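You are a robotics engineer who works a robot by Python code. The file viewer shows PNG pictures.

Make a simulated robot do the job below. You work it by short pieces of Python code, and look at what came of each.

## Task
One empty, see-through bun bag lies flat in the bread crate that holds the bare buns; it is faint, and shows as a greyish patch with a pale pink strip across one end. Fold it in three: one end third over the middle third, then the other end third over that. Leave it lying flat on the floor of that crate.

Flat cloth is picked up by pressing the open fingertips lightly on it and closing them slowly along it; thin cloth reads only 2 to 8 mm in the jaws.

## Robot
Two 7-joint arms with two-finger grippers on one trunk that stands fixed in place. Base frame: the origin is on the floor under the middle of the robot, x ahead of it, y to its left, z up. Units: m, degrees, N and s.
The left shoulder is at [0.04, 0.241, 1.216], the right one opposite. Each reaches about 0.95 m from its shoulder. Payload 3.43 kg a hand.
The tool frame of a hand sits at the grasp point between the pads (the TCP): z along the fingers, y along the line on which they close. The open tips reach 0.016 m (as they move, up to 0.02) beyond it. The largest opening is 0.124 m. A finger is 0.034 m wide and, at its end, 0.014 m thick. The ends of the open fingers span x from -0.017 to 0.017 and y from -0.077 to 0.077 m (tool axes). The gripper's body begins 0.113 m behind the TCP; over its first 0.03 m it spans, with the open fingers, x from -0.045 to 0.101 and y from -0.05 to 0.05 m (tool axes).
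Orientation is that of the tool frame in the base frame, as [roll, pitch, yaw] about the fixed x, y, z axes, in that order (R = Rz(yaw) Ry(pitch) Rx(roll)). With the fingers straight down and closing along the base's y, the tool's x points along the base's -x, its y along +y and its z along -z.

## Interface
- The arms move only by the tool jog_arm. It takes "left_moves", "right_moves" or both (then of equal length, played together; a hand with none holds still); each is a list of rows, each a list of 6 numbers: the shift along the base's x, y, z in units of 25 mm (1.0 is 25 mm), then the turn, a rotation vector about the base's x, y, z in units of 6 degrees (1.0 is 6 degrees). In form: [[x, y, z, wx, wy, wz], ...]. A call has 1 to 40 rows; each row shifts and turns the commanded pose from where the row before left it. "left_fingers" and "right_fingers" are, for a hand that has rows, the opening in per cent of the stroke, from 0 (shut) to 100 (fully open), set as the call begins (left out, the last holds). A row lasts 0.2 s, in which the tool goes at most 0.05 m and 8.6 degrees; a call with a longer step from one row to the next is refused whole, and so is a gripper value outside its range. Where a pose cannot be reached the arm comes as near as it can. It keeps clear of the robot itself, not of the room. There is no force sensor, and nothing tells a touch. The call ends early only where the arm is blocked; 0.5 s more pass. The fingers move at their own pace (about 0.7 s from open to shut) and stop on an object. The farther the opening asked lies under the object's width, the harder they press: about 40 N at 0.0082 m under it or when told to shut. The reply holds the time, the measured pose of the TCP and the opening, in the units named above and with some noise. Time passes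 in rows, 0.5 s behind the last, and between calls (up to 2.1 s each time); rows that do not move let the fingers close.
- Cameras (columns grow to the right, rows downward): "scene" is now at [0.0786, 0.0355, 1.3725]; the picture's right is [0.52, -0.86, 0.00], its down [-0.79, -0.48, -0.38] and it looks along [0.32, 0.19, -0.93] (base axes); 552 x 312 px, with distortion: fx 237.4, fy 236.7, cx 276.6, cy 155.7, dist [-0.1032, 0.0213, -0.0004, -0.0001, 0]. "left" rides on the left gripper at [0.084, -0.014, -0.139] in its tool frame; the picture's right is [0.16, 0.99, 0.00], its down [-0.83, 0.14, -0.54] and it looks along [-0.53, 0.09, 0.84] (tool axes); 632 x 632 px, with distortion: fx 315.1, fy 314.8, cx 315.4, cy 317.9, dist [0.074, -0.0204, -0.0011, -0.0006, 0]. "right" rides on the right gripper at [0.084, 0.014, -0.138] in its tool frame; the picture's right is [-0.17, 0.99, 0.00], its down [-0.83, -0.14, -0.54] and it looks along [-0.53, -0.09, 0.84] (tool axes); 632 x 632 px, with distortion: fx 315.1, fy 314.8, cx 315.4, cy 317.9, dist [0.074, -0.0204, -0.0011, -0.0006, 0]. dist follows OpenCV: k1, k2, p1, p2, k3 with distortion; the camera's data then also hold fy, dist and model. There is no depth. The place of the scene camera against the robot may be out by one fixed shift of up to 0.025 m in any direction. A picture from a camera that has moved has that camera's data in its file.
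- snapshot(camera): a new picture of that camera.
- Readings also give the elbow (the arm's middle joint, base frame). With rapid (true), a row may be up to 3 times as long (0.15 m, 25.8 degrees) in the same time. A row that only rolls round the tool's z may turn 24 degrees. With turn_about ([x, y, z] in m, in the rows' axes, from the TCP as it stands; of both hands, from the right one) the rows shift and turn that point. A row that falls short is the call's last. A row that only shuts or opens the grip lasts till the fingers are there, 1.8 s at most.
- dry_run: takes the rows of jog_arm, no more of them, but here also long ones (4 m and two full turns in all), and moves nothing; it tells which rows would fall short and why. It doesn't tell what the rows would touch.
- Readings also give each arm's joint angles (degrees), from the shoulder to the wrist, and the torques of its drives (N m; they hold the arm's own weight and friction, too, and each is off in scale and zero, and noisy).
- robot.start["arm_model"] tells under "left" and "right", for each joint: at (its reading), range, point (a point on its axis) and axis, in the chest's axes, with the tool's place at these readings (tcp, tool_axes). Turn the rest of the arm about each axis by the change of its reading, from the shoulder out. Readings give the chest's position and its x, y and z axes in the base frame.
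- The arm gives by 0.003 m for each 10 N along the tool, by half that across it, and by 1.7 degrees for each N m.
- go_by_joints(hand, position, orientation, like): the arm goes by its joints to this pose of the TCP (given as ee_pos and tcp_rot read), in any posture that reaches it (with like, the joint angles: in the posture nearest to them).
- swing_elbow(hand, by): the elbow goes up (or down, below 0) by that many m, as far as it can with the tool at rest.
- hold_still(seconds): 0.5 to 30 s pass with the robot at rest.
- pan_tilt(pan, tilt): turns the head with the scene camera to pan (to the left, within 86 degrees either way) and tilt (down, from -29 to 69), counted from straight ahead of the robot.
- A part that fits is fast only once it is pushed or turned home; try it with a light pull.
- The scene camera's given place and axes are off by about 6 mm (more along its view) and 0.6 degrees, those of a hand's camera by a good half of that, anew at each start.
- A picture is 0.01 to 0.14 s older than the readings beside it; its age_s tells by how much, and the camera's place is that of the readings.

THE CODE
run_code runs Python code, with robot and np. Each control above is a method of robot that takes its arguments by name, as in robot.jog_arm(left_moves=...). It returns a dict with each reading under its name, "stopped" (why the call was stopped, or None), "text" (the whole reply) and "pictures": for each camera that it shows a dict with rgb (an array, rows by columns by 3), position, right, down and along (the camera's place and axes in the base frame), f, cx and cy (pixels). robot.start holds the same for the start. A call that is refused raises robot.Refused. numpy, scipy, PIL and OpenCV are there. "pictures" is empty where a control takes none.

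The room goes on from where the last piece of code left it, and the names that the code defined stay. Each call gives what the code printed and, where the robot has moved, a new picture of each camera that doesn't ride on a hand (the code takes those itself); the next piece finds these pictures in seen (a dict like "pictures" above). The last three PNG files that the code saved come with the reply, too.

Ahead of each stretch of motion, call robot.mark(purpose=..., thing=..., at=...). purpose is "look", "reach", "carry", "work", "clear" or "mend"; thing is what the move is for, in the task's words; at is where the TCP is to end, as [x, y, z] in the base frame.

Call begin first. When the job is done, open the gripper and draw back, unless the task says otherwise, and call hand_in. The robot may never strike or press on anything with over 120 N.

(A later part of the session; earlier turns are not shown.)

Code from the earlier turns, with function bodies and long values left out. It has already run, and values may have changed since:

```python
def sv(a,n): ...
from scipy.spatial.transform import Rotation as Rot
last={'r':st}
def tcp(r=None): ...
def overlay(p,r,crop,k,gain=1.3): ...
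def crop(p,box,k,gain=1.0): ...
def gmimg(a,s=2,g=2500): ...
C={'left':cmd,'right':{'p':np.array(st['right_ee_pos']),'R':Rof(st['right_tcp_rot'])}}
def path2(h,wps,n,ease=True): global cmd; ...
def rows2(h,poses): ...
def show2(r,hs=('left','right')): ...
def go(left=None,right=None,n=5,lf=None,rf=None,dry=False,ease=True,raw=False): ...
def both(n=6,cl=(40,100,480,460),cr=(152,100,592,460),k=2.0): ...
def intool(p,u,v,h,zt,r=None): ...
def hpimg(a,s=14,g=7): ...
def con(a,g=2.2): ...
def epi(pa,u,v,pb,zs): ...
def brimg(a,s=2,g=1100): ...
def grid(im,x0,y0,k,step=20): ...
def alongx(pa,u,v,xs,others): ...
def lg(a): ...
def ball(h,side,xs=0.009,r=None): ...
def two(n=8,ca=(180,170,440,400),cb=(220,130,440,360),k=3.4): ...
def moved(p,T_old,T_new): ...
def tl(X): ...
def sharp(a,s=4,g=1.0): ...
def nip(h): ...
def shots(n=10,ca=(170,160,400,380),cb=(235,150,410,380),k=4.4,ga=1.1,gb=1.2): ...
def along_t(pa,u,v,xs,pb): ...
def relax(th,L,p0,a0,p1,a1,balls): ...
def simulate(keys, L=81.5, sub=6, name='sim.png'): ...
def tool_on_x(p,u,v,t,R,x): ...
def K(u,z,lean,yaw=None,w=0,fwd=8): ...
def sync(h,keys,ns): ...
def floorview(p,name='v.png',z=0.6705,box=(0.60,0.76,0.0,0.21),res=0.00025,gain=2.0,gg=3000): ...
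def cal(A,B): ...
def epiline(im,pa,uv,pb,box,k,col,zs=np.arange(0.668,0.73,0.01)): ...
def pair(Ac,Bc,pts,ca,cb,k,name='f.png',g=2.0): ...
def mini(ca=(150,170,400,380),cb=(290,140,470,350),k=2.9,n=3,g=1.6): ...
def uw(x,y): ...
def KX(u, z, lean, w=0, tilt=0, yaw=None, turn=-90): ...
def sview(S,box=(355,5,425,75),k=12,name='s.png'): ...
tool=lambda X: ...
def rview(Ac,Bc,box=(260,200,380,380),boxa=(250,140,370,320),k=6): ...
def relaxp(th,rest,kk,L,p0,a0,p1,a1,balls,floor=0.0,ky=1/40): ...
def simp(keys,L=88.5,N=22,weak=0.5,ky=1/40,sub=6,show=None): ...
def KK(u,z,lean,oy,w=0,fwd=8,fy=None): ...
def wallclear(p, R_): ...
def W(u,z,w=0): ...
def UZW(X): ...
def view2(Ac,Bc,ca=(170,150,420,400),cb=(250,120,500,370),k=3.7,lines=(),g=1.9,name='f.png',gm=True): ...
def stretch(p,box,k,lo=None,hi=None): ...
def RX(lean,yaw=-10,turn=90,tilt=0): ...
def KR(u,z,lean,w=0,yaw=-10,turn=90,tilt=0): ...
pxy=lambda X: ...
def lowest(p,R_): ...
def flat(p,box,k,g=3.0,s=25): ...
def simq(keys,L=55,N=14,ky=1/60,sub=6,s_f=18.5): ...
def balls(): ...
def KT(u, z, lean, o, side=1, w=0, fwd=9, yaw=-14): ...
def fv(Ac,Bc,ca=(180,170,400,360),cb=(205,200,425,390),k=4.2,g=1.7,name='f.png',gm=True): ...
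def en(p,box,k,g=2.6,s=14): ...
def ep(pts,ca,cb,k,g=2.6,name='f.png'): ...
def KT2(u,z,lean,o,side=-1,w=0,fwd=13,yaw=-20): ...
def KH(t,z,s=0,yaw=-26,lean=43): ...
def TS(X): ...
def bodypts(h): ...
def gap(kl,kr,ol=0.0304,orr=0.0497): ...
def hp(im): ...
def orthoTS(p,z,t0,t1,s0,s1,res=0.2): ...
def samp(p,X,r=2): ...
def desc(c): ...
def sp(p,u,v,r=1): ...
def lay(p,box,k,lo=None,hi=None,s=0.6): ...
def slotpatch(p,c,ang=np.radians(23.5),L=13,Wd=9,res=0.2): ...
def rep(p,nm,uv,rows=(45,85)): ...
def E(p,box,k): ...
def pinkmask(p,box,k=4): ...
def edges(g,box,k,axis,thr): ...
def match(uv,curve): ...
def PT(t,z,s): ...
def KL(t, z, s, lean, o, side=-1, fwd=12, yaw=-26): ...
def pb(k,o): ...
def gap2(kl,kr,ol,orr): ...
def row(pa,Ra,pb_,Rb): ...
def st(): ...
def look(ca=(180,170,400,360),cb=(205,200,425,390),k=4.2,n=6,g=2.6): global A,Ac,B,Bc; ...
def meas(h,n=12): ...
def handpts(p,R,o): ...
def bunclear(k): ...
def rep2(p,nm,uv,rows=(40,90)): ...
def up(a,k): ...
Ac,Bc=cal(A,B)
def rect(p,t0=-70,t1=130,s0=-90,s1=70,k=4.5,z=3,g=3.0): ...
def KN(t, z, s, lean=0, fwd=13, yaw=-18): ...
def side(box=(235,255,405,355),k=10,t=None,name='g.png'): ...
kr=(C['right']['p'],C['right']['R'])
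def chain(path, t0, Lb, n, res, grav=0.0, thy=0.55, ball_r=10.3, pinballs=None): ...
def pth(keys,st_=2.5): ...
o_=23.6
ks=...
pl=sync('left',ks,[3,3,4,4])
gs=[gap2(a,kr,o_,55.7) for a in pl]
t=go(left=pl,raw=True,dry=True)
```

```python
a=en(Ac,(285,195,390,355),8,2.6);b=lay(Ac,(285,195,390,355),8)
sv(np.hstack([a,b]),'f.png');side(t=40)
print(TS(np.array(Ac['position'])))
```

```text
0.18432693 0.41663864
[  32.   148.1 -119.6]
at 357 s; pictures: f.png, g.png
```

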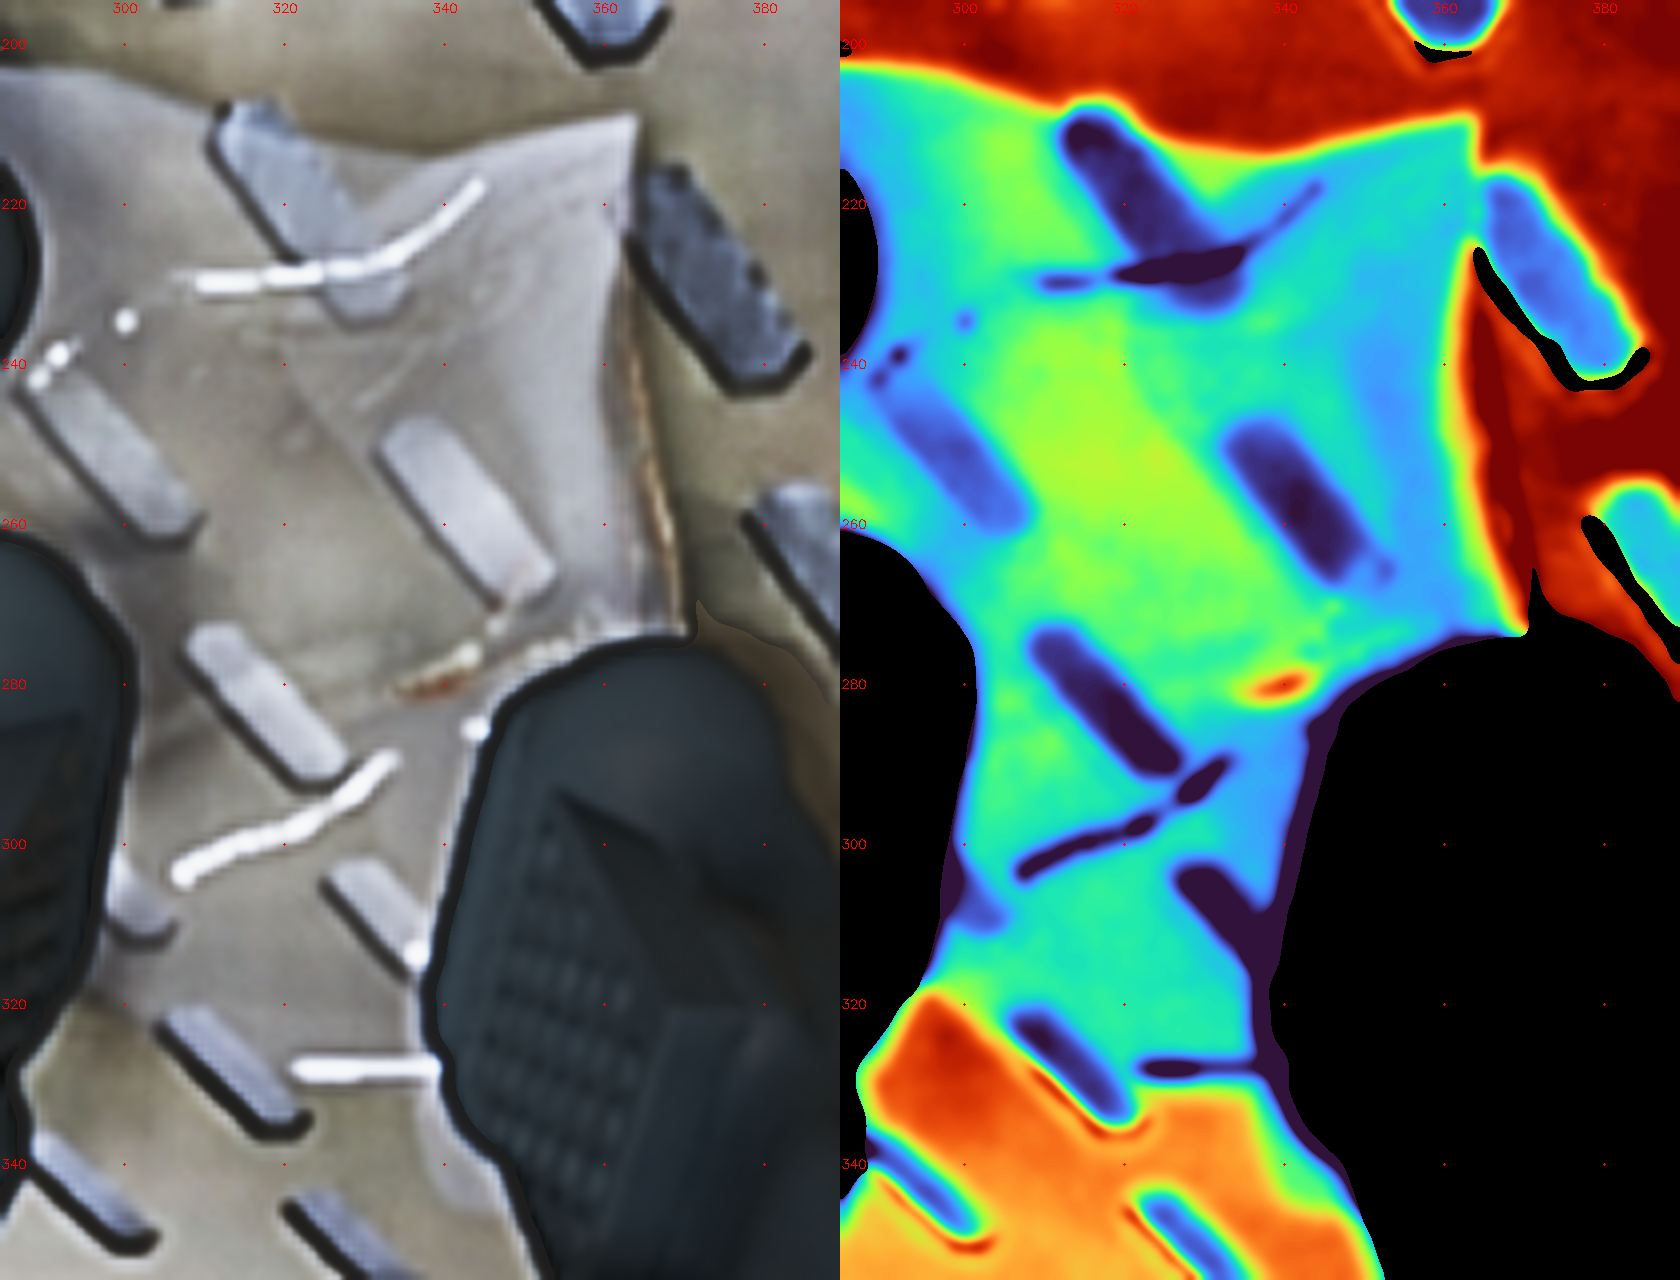

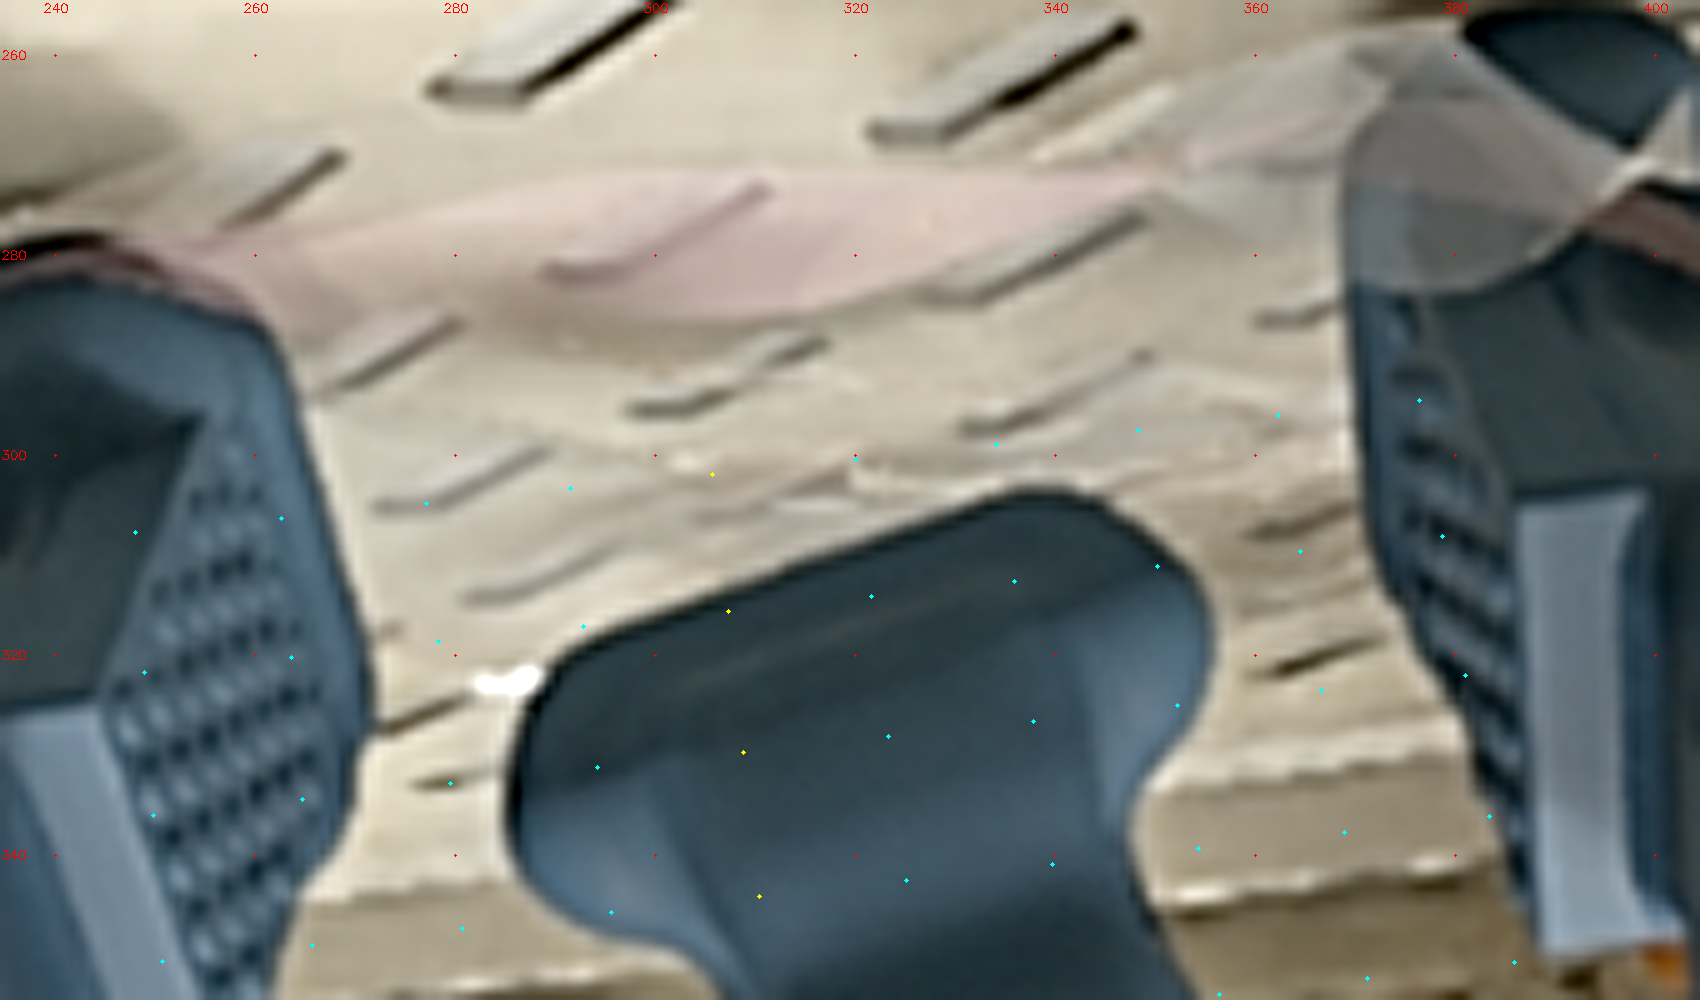

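```python
A_old,B_old=Ac,Bc
k1=KL(49.5,8,-6,-10,o_,side=1,fwd=12,yaw=-24)
robot.mark(purpose='work',thing='bun bag: crease the first fold',at=[float(v) for v in k1[0]])
go(left=sync('left',[k1],[4]),raw=True);st()
ks=[KL(46,13.5,-6,-12,20,side=1,fwd=12,yaw=-24),KL(30,13,-6,-16,13,side=1,fwd=12,yaw=-24)]
pl=sync('left',ks,[3,7]);gs=[gap2(a,kr,23.6 if i<3 else 13,55.7) for i,a in enumerate(pl)];print(gs,[wallclear(*k) for k in ks],pb(ks[-1],13))
t=go(left=pl,raw=True,dry=True)
if 'every row' in t and min(float(g_.split()[1]) for g_ in gs)>3 and min(float(g_.split()[3]) for g_ in gs)>6:
    robot.mark(purpose='work',thing='bun bag: smooth the plain third flat',at=[float(v) for v in ks[-1][0]])
    go(left=pl,raw=True,lf=10.5);st()
look(ca=(230,160,440,380),cb=(205,200,425,390),k=4.2,n=12,g=2.4)
sv(rect(Ac,-45,95,-70,50,9,5),'g.png')
```

```text
t 358.0 stopped None
  left [0.701, 0.0798, 0.6915] err mm [-0.4  1.5  0.8] rot err [ 0.3 -0.2 -0.2] open 0.0235 tau [24.42, -0.85, 2.33, 5.07] q [63.7, -6.4, -49.3, 6.0, 77.1, -69.2, 1.5] elb [0.373, 0.1789, 1.0756]
[[8.7, 16.0, -14.4], [9.8, 19.7, 3.1], [50.1, 9.0, -15.7], [51.3, 12.7, 1.9], [-8.5, 11.6, 31.8], [4.4, 23.9, 29.9], [-18.5, 11.4, -41.9], [-5.6, 23.8, -43.7]]
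['fingers 5.9 body 55.2', 'fingers 5.5 body 57.0', 'fingers 5.0 body 58.2', 'fingers 6.4 body 58.7', 'fingers 6.4 body 58.8', 'fingers 5.8 body 58.7', 'fingers 5.5 body 58.3', 'fingers 6.0 body 57.6', 'fingers 6.1 body 56.7', 'fingers 6.7 body 55.5'] [(38, 257), (40, 252)] [[-1.2, 21.7, -13.8], [0.5, 25.3, 3.9], [29.2, 13.0, -14.8], [30.8, 16.6, 2.7]]
every row is in reach
t 360.0 stopped None
  left [0.6953, 0.073, 0.6966] err mm [-0.1  6.3  0.5] rot err [ 1.6 -0.5 -0.1] open 0.013 tau [27.42, 0.06, 3.52, 7.25] q [61.8, -3.7, -45.9, 11.6, 79.2, -73.7, 3.4] elb [0.3717, 0.196, 1.0631]
[[4.6, 21.7, -16.7], [6.1, 25.2, 0.9], [35.2, 13.9, -17.7], [36.7, 17.4, -0.1], [-8.4, 11.6, 31.8], [4.5, 23.9, 30.0], [-18.6, 11.4, -41.7], [-5.6, 23.8, -43.6]]
at 360 s; pictures: scene, f.png, g.png
```

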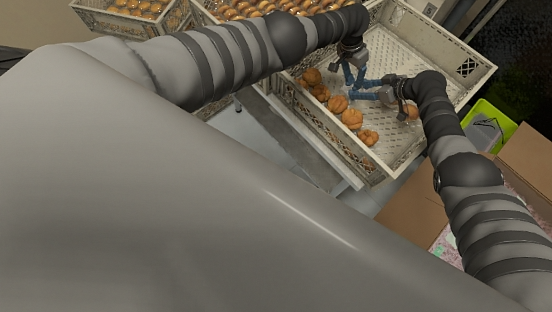

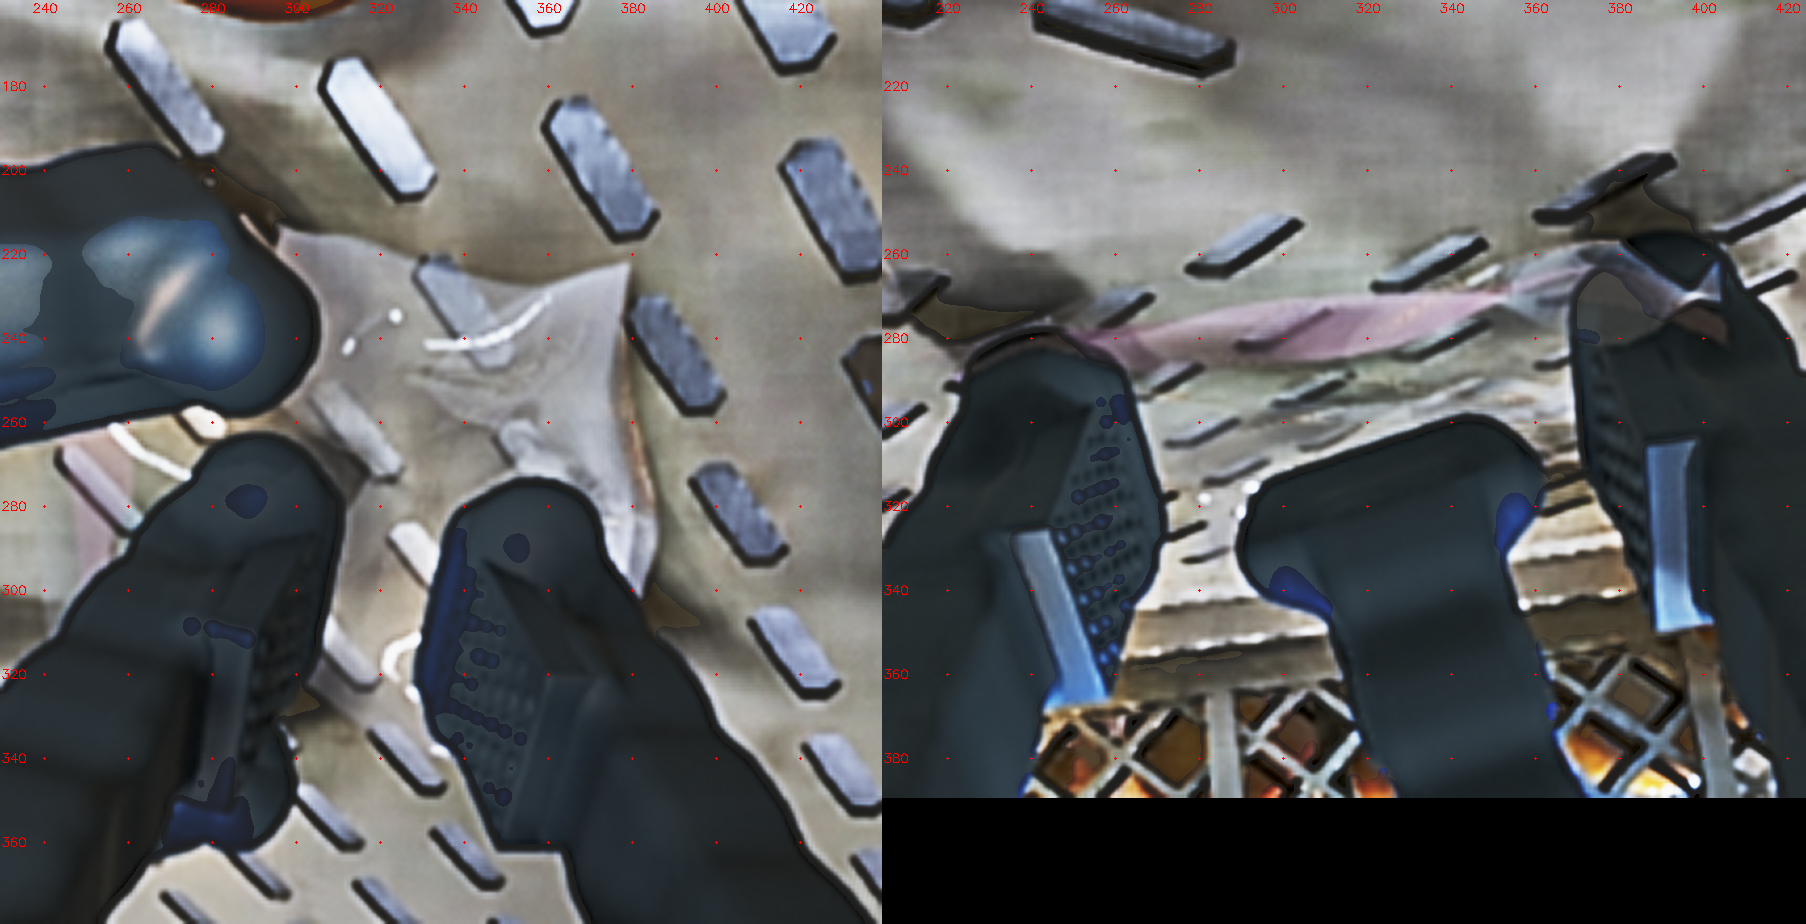

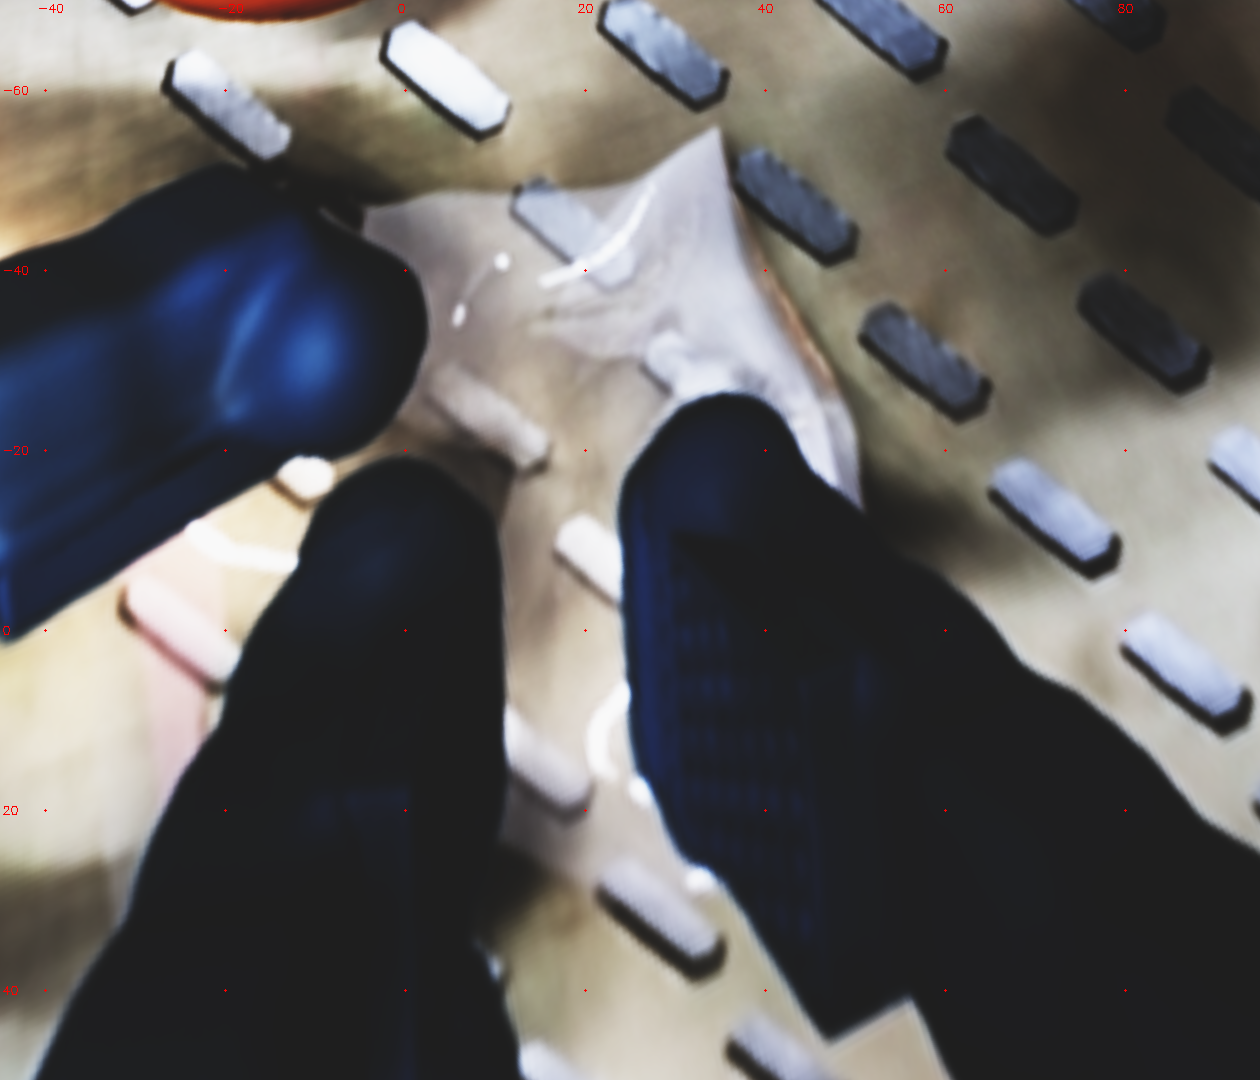

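```python
A_old,B_old=Ac,Bc
ks=[KL(32,24,-7,-14,13,side=1,fwd=13,yaw=-24),KN(36,44,-6,-6,fwd=14,yaw=-23),KN(80,50,0,6,fwd=14,yaw=-22)]
pl=sync('left',ks,[3,3,5]);gs=[gap2(a,kr,13,55.7) for i,a in enumerate(pl)];print(gs[:6],[wallclear(*k) for k in ks])
t=go(left=pl,raw=True,dry=True)
if 'every row' in t and min(float(g_.split()[1]) for g_ in gs)>3 and min(float(g_.split()[3]) for g_ in gs)>6:
    robot.mark(purpose='reach',thing='bun bag: far corner of the plain third',at=[float(v) for v in ks[-1][0]])
    go(left=pl,raw=True,lf=4);st()
look(ca=(120,130,330,340),cb=(205,200,425,390),k=4.2,n=14,g=2.6)
sv(rect(Ac,-45,95,-70,50,9,5),'g.png');side(t=45,name='b.png')
```

```text
['fingers 6.8 body 54.9', 'fingers 6.6 body 54.9', 'fingers 7.8 body 55.5', 'fingers 8.2 body 54.9', 'fingers 9.4 body 57.6', 'fingers 15.1 body 60.0'] [(45, 250), (44, 252), (26, 269)]
every row is in reach
t 363.4 stopped None
  left [0.7261, 0.1244, 0.7253] err mm [-1.2  4.5 -1.9] rot err [ 1.6 -0.3 -0.1] open 0.006 tau [27.92, -0.6, 5.33, 6.97] q [56.5, 3.6, -51.5, 37.7, 57.5, -81.9, 28.3] elb [0.3554, 0.2406, 1.0305]
[[71.2, 44.4, -11.1], [71.9, 48.6, 6.5], [95.6, 47.6, -12.7], [96.2, 51.9, 4.8], [-8.4, 11.6, 31.8], [4.5, 23.9, 30.0], [-18.6, 11.4, -41.7], [-5.6, 23.8, -43.6]]
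at 363 s; pictures: scene, f.png, g.png, b.png
```

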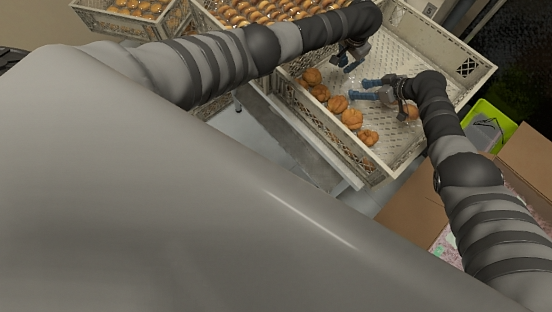

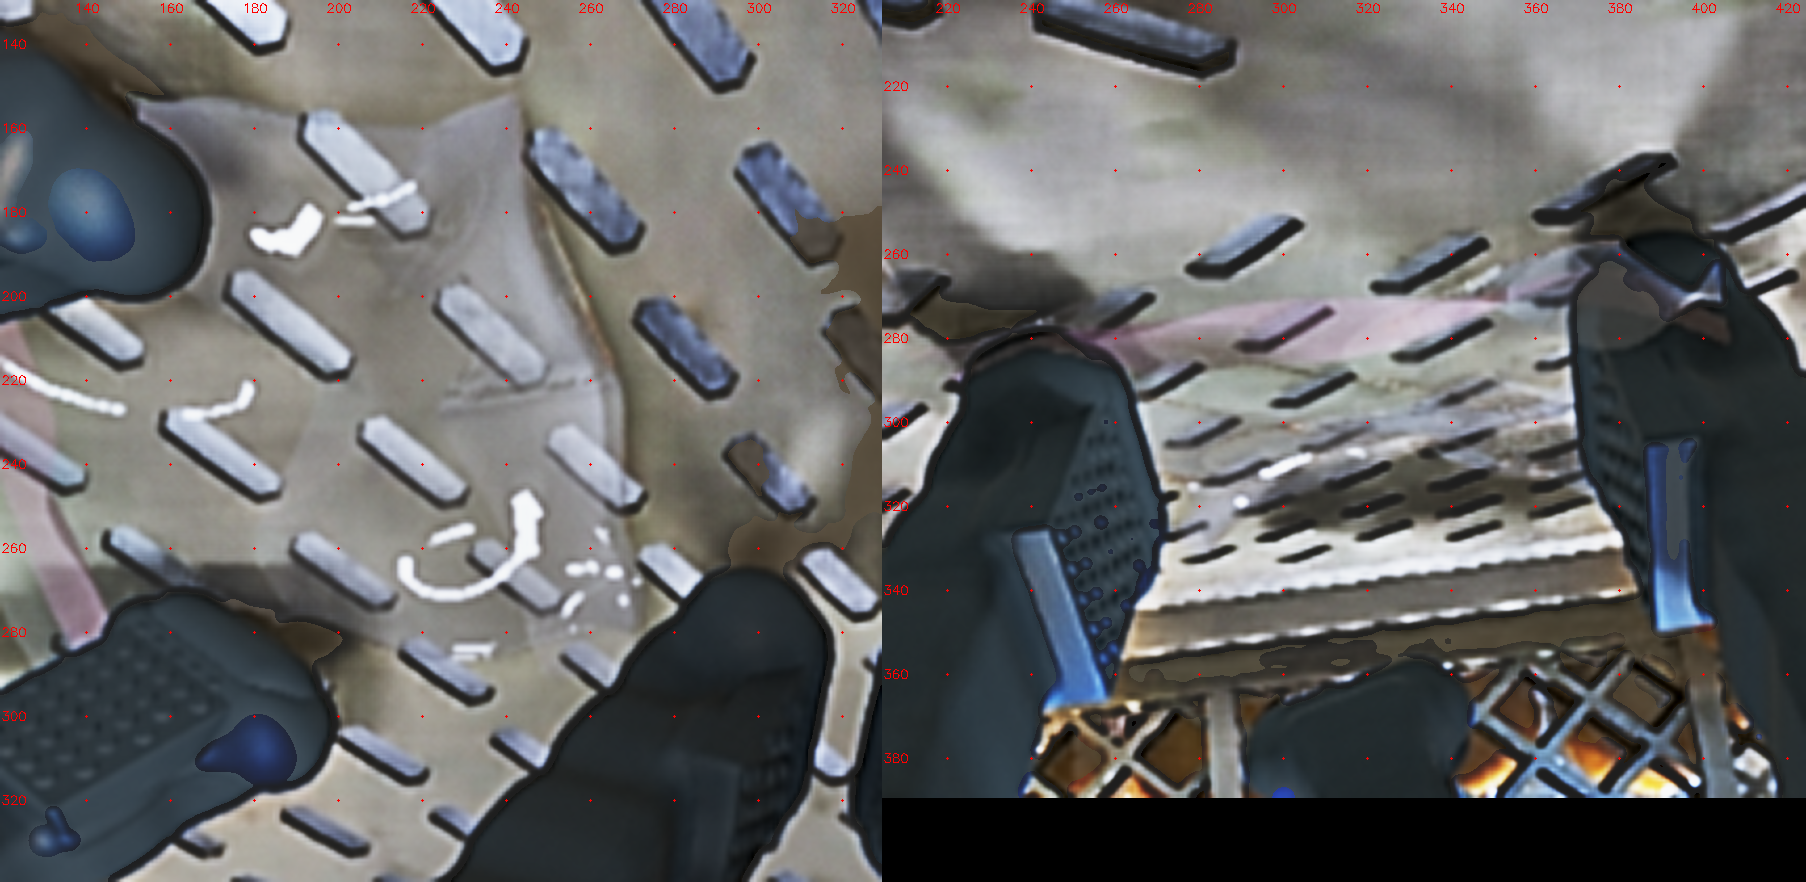

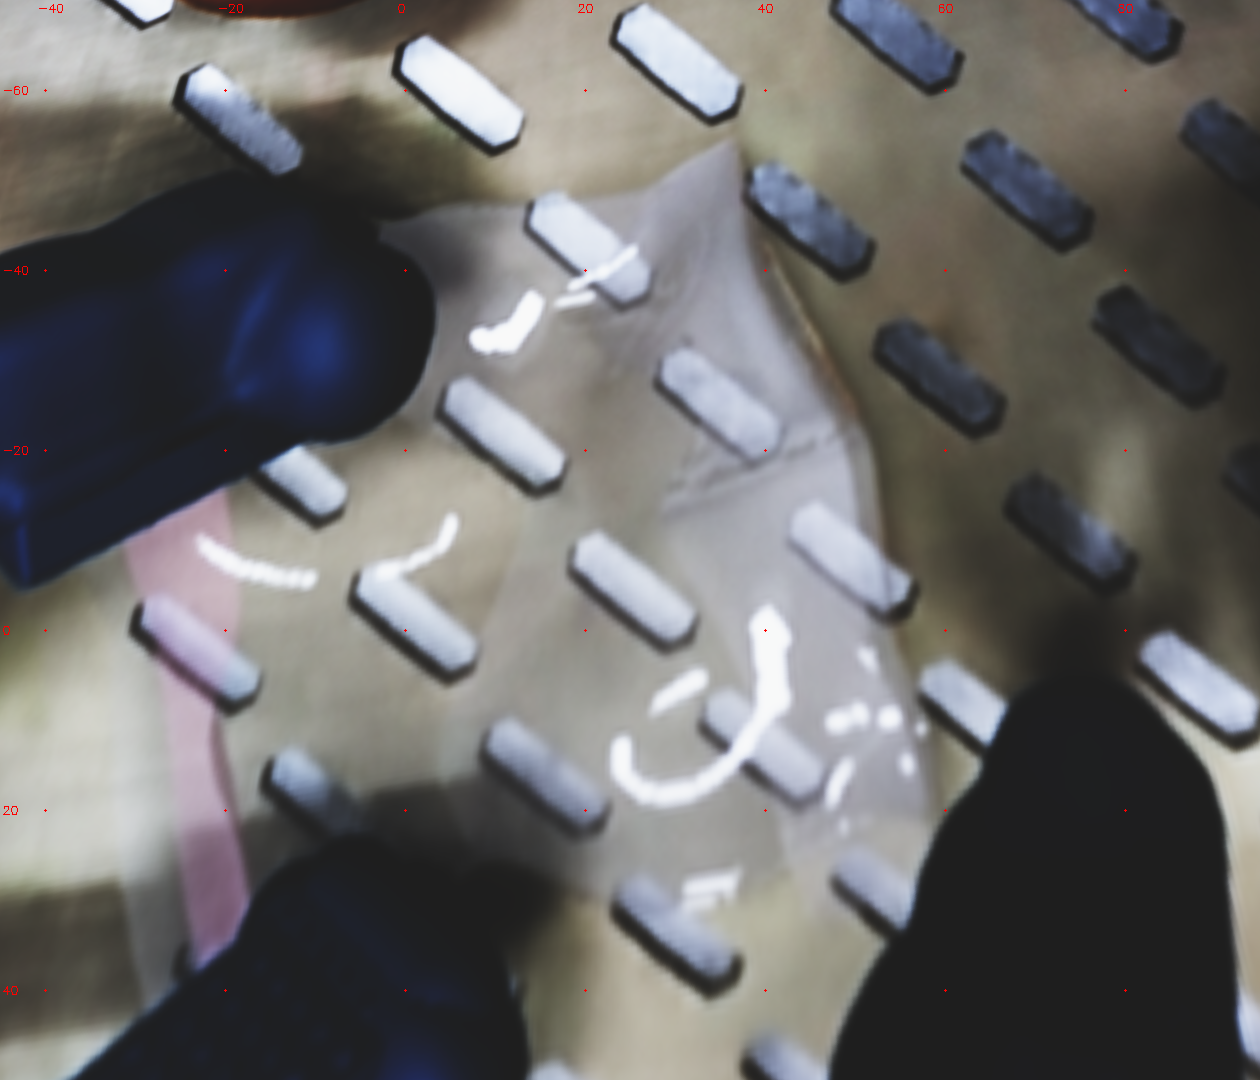

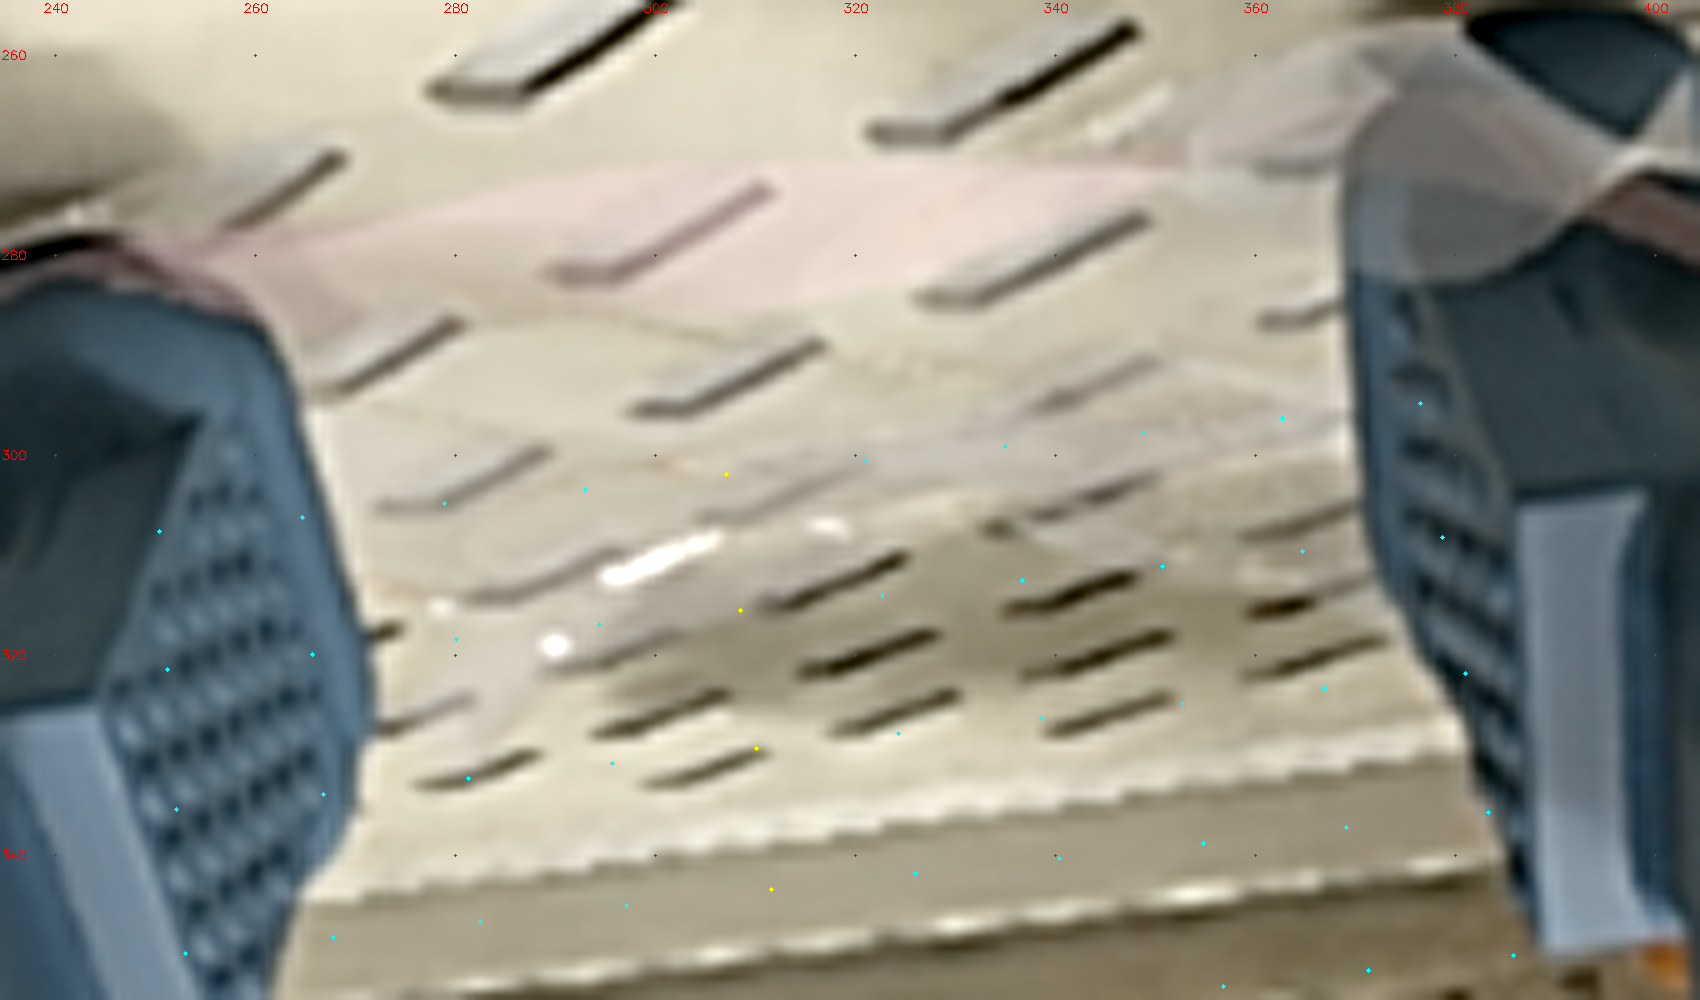

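```python
print(last['r']['text'][:600])
r=last['r'];pm=np.array(r['left_ee_pos']);Rm=Rot.from_euler('xyz',r['left_tcp_rot'],degrees=True)
C['left']['p']=pm-np.array([-0.0003,0.0006,-0.0007]);C['left']['R']=Rot.from_rotvec(-np.radians([0.3,0.35,0.1]))*Rm
for fw in (16,20,24):
    ks=[KL(54,30,18,6,5,fwd=fw,yaw=-22),KL(49,10,20,6,5,fwd=fw,yaw=-22),KL(30,10,20,6,5,fwd=fw,yaw=-22)]
    pl=sync('left',ks,[5,4,6]);print(fw,[gap2(k,kr,5,55.7) for k in ks],pb(ks[-1],5)[:2],TS(ks[-1][0]+ks[-1][1].apply([0.101,0,-0.125])))
    t=go(left=pl,raw=True,dry=True)
```

```text
time_s: 363.4
left_ee_pos: [0.7261, 0.1244, 0.7253]
left_tcp_rot: [172.2, 13.6, 156.0]
left_opening: 0.006
left_joint angles: [56.5, 3.6, -51.5, 37.7, 57.5, -81.9, 28.3]
left_joint torques: [27.92, -0.6, 5.33, 6.97, -0.29, -0.02, -0.18]
left_elbow: [0.3554, 0.2406, 1.0305]
right_ee_pos: [0.6843, 0.0384, 0.6927]
right_tcp_rot: [-179.8, 43.4, -108.0]
right_opening: 0.0557
right_joint angles: [50.2, -3.6, -34.0, 24.0, 86.1, -61.6, -60.1]
right_joint torques: [18.98, -1.53, 0.91, 4.54, -0.53, -0.03, -0.02]
right_elbow: [0.3357, -0.201, 0.9998]
left joints allow a turn about the tool's z of: [200.0
16 ['fingers 29.9 body 53.9', 'fingers 22.1 body 43.8', 'fingers 3.4 body 25.3'] [[29.6, 10.0, 11.4], [30.3, 14.9, 28.6]] [  21.8  114.1 -113.8]
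every row is in reach
20 ['fingers 30.2 body 54.3', 'fingers 22.1 body 44.4', 'fingers 4.3 body 26.1'] [[29.8, 10.0, 11.6], [30.3, 16.1, 28.4]] [  22.3  105.2 -120.6]
every row is in reach
24 ['fingers 30.5 body 54.8', 'fingers 22.3 body 45.0', 'fingers 3.6 body 26.5'] [[29.8, 10.0, 11.8], [30.2, 17.3, 28.2]] [  23.    95.8 -126.6]
every row is in reach
at 363 s; pictures: scene
```

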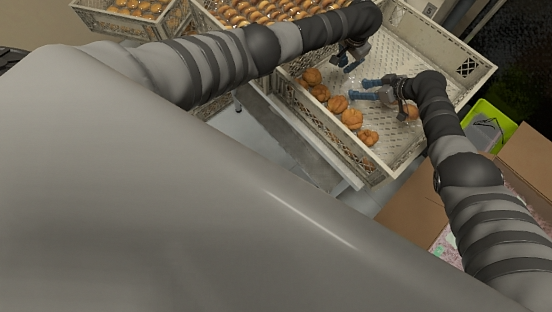

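```python
A_old,B_old=Ac,Bc
ks=[KL(60,28,15,6,5,fwd=18,yaw=-22),KL(52,16,17,6,5,fwd=19,yaw=-22),KL(48,10.3,17,6,5,fwd=19,yaw=-22),KL(34,10.3,17,6,5,fwd=19,yaw=-22)]
pl=sync('left',ks,[3,3,2,6]);gs=[gap2(a,kr,6,55.7) for a in pl[-3:]];print(gs)
t=go(left=pl,raw=True,dry=True)
if 'every row' in t:
    robot.mark(purpose='work',thing='bun bag: smooth the plain third flat',at=[float(v) for v in ks[-1][0]])
    go(left=pl,raw=True);st()
look(ca=(220,130,420,340),cb=(205,200,425,390),k=4.2,n=14,g=2.6)
sv(np.hstack([rect(A_old,-45,75,-70,50,7.5,5),rect(Ac,-45,75,-70,50,7.5,5)]),'g.png')
```

```text
['fingers 12.5 body 35.0', 'fingers 10.2 body 32.6', 'fingers 7.7 body 30.2']
every row is in reach
t 366.6 stopped None
  left [0.7245, 0.0837, 0.6915] err mm [-1.6  1.4  0.1] rot err [0.4 0.7 0.6] open 0.006 tau [26.43, -0.86, 5.15, 7.35] q [54.9, -0.6, -53.0, 32.1, 52.6, -70.0, 26.4] elb [0.3477, 0.212, 1.0199]
[[33.8, 10.4, 6.4], [34.5, 16.0, 23.4], [58.1, 13.0, 4.5], [58.9, 18.6, 21.5], [-8.4, 11.6, 31.8], [4.5, 23.9, 30.0], [-18.6, 11.4, -41.7], [-5.6, 23.8, -43.6]]
at 367 s; pictures: scene, f.png, g.png
```

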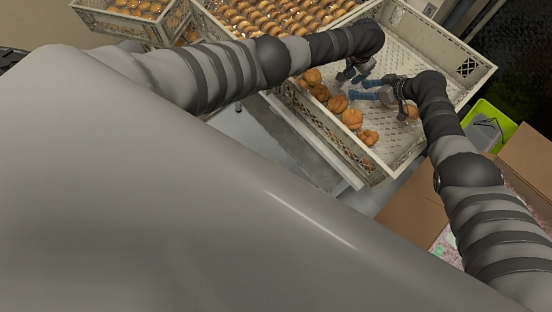

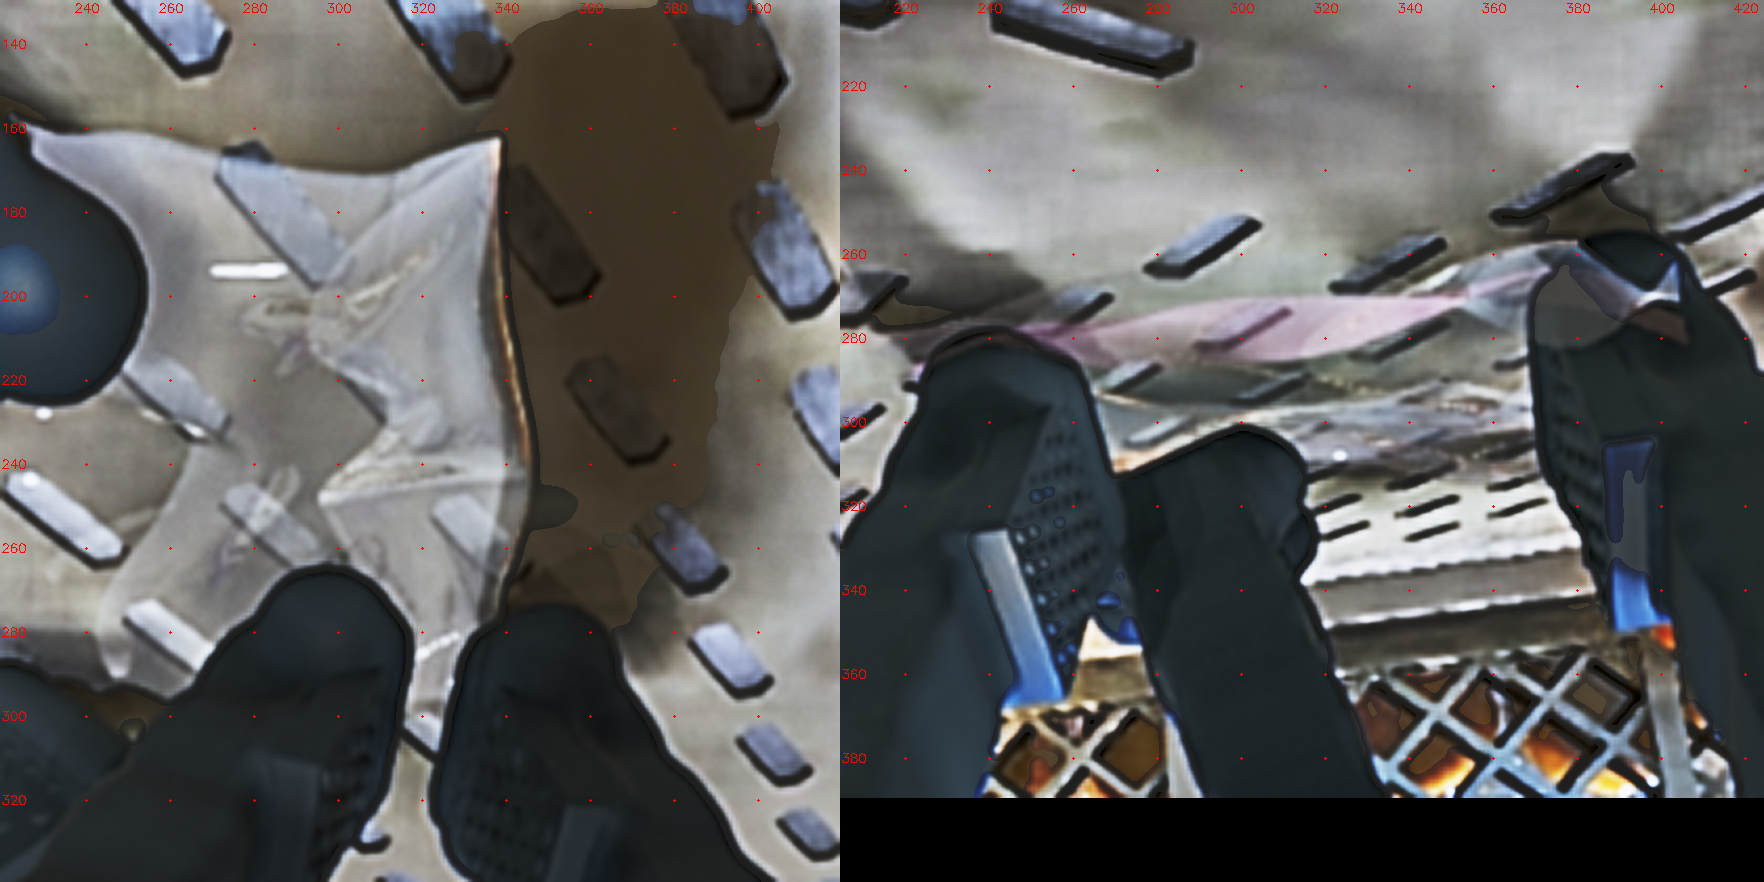

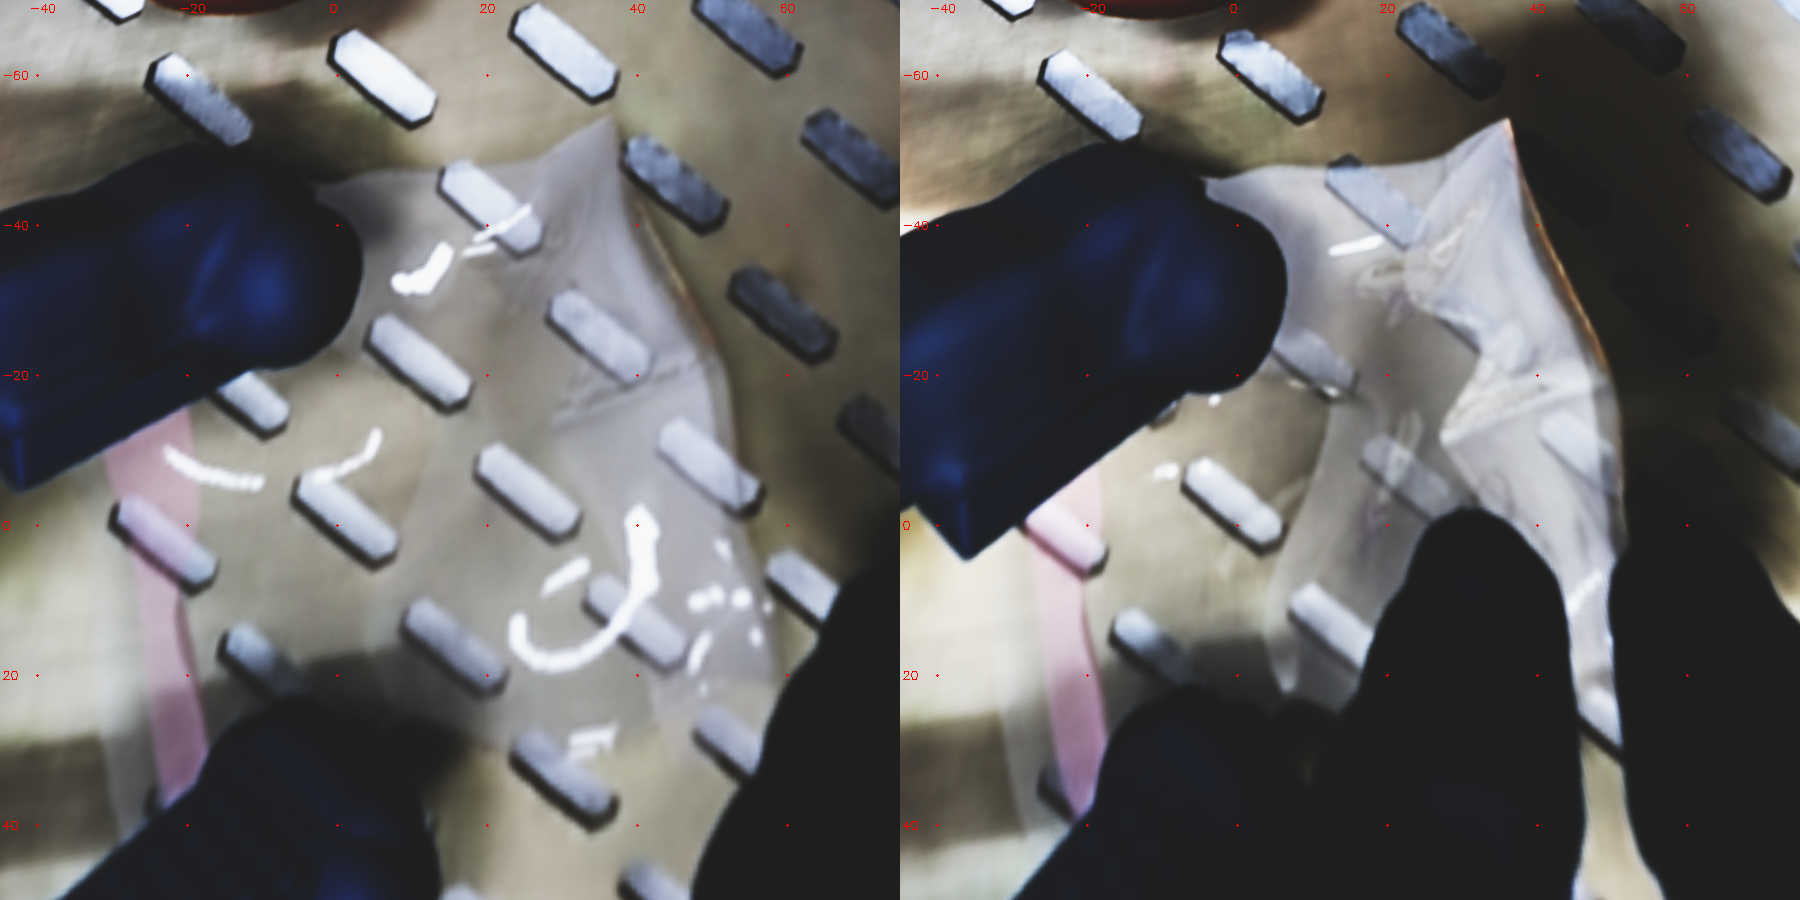

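```python
A_old,B_old=Ac,Bc
ks=[KL(37,16,16,6,5,fwd=19,yaw=-22),KL(46,15,15,6,5,fwd=19,yaw=-22),KL(46,6.5,15,6,5,fwd=19,yaw=-22),KL(31,6.5,15,6,5,fwd=19,yaw=-22)]
pl=sync('left',ks,[2,2,3,7]);gs=[gap2(a,kr,6,55.7) for a in pl[-3:]];print(gs)
t=go(left=pl,raw=True,dry=True)
if 'every row' in t:
    robot.mark(purpose='work',thing='bun bag: smooth the plain third flat',at=[float(v) for v in ks[-1][0]])
    go(left=pl,raw=True);st()
look(ca=(220,130,420,340),cb=(205,200,425,390),k=4.2,n=14,g=2.6)
sv(np.hstack([rect(A_old,-45,75,-70,50,7.5,5),rect(Ac,-45,75,-70,50,7.5,5)]),'g.png')
```

```text
['fingers 11.7 body 33.8', 'fingers 8.6 body 30.6', 'fingers 5.1 body 27.1']
every row is in reach
t 369.9 stopped None
  left [0.723, 0.081, 0.6894] err mm [-0.   0.6  1.8] rot err [0.4 0.5 0.6] open 0.0051 tau [23.96, -1.18, 4.38, 6.92] q [54.3, -0.7, -52.8, 32.6, 51.9, -69.9, 26.8] elb [0.3469, 0.2135, 1.0163]
[[31.2, 8.3, 6.2], [31.8, 14.0, 23.3], [54.6, 10.9, 4.3], [55.4, 16.5, 21.4], [-8.7, 11.6, 31.4], [4.3, 23.9, 29.5], [-18.7, 11.4, -41.5], [-5.7, 23.8, -43.3]]
at 371 s; pictures: scene, f.png, g.png
```

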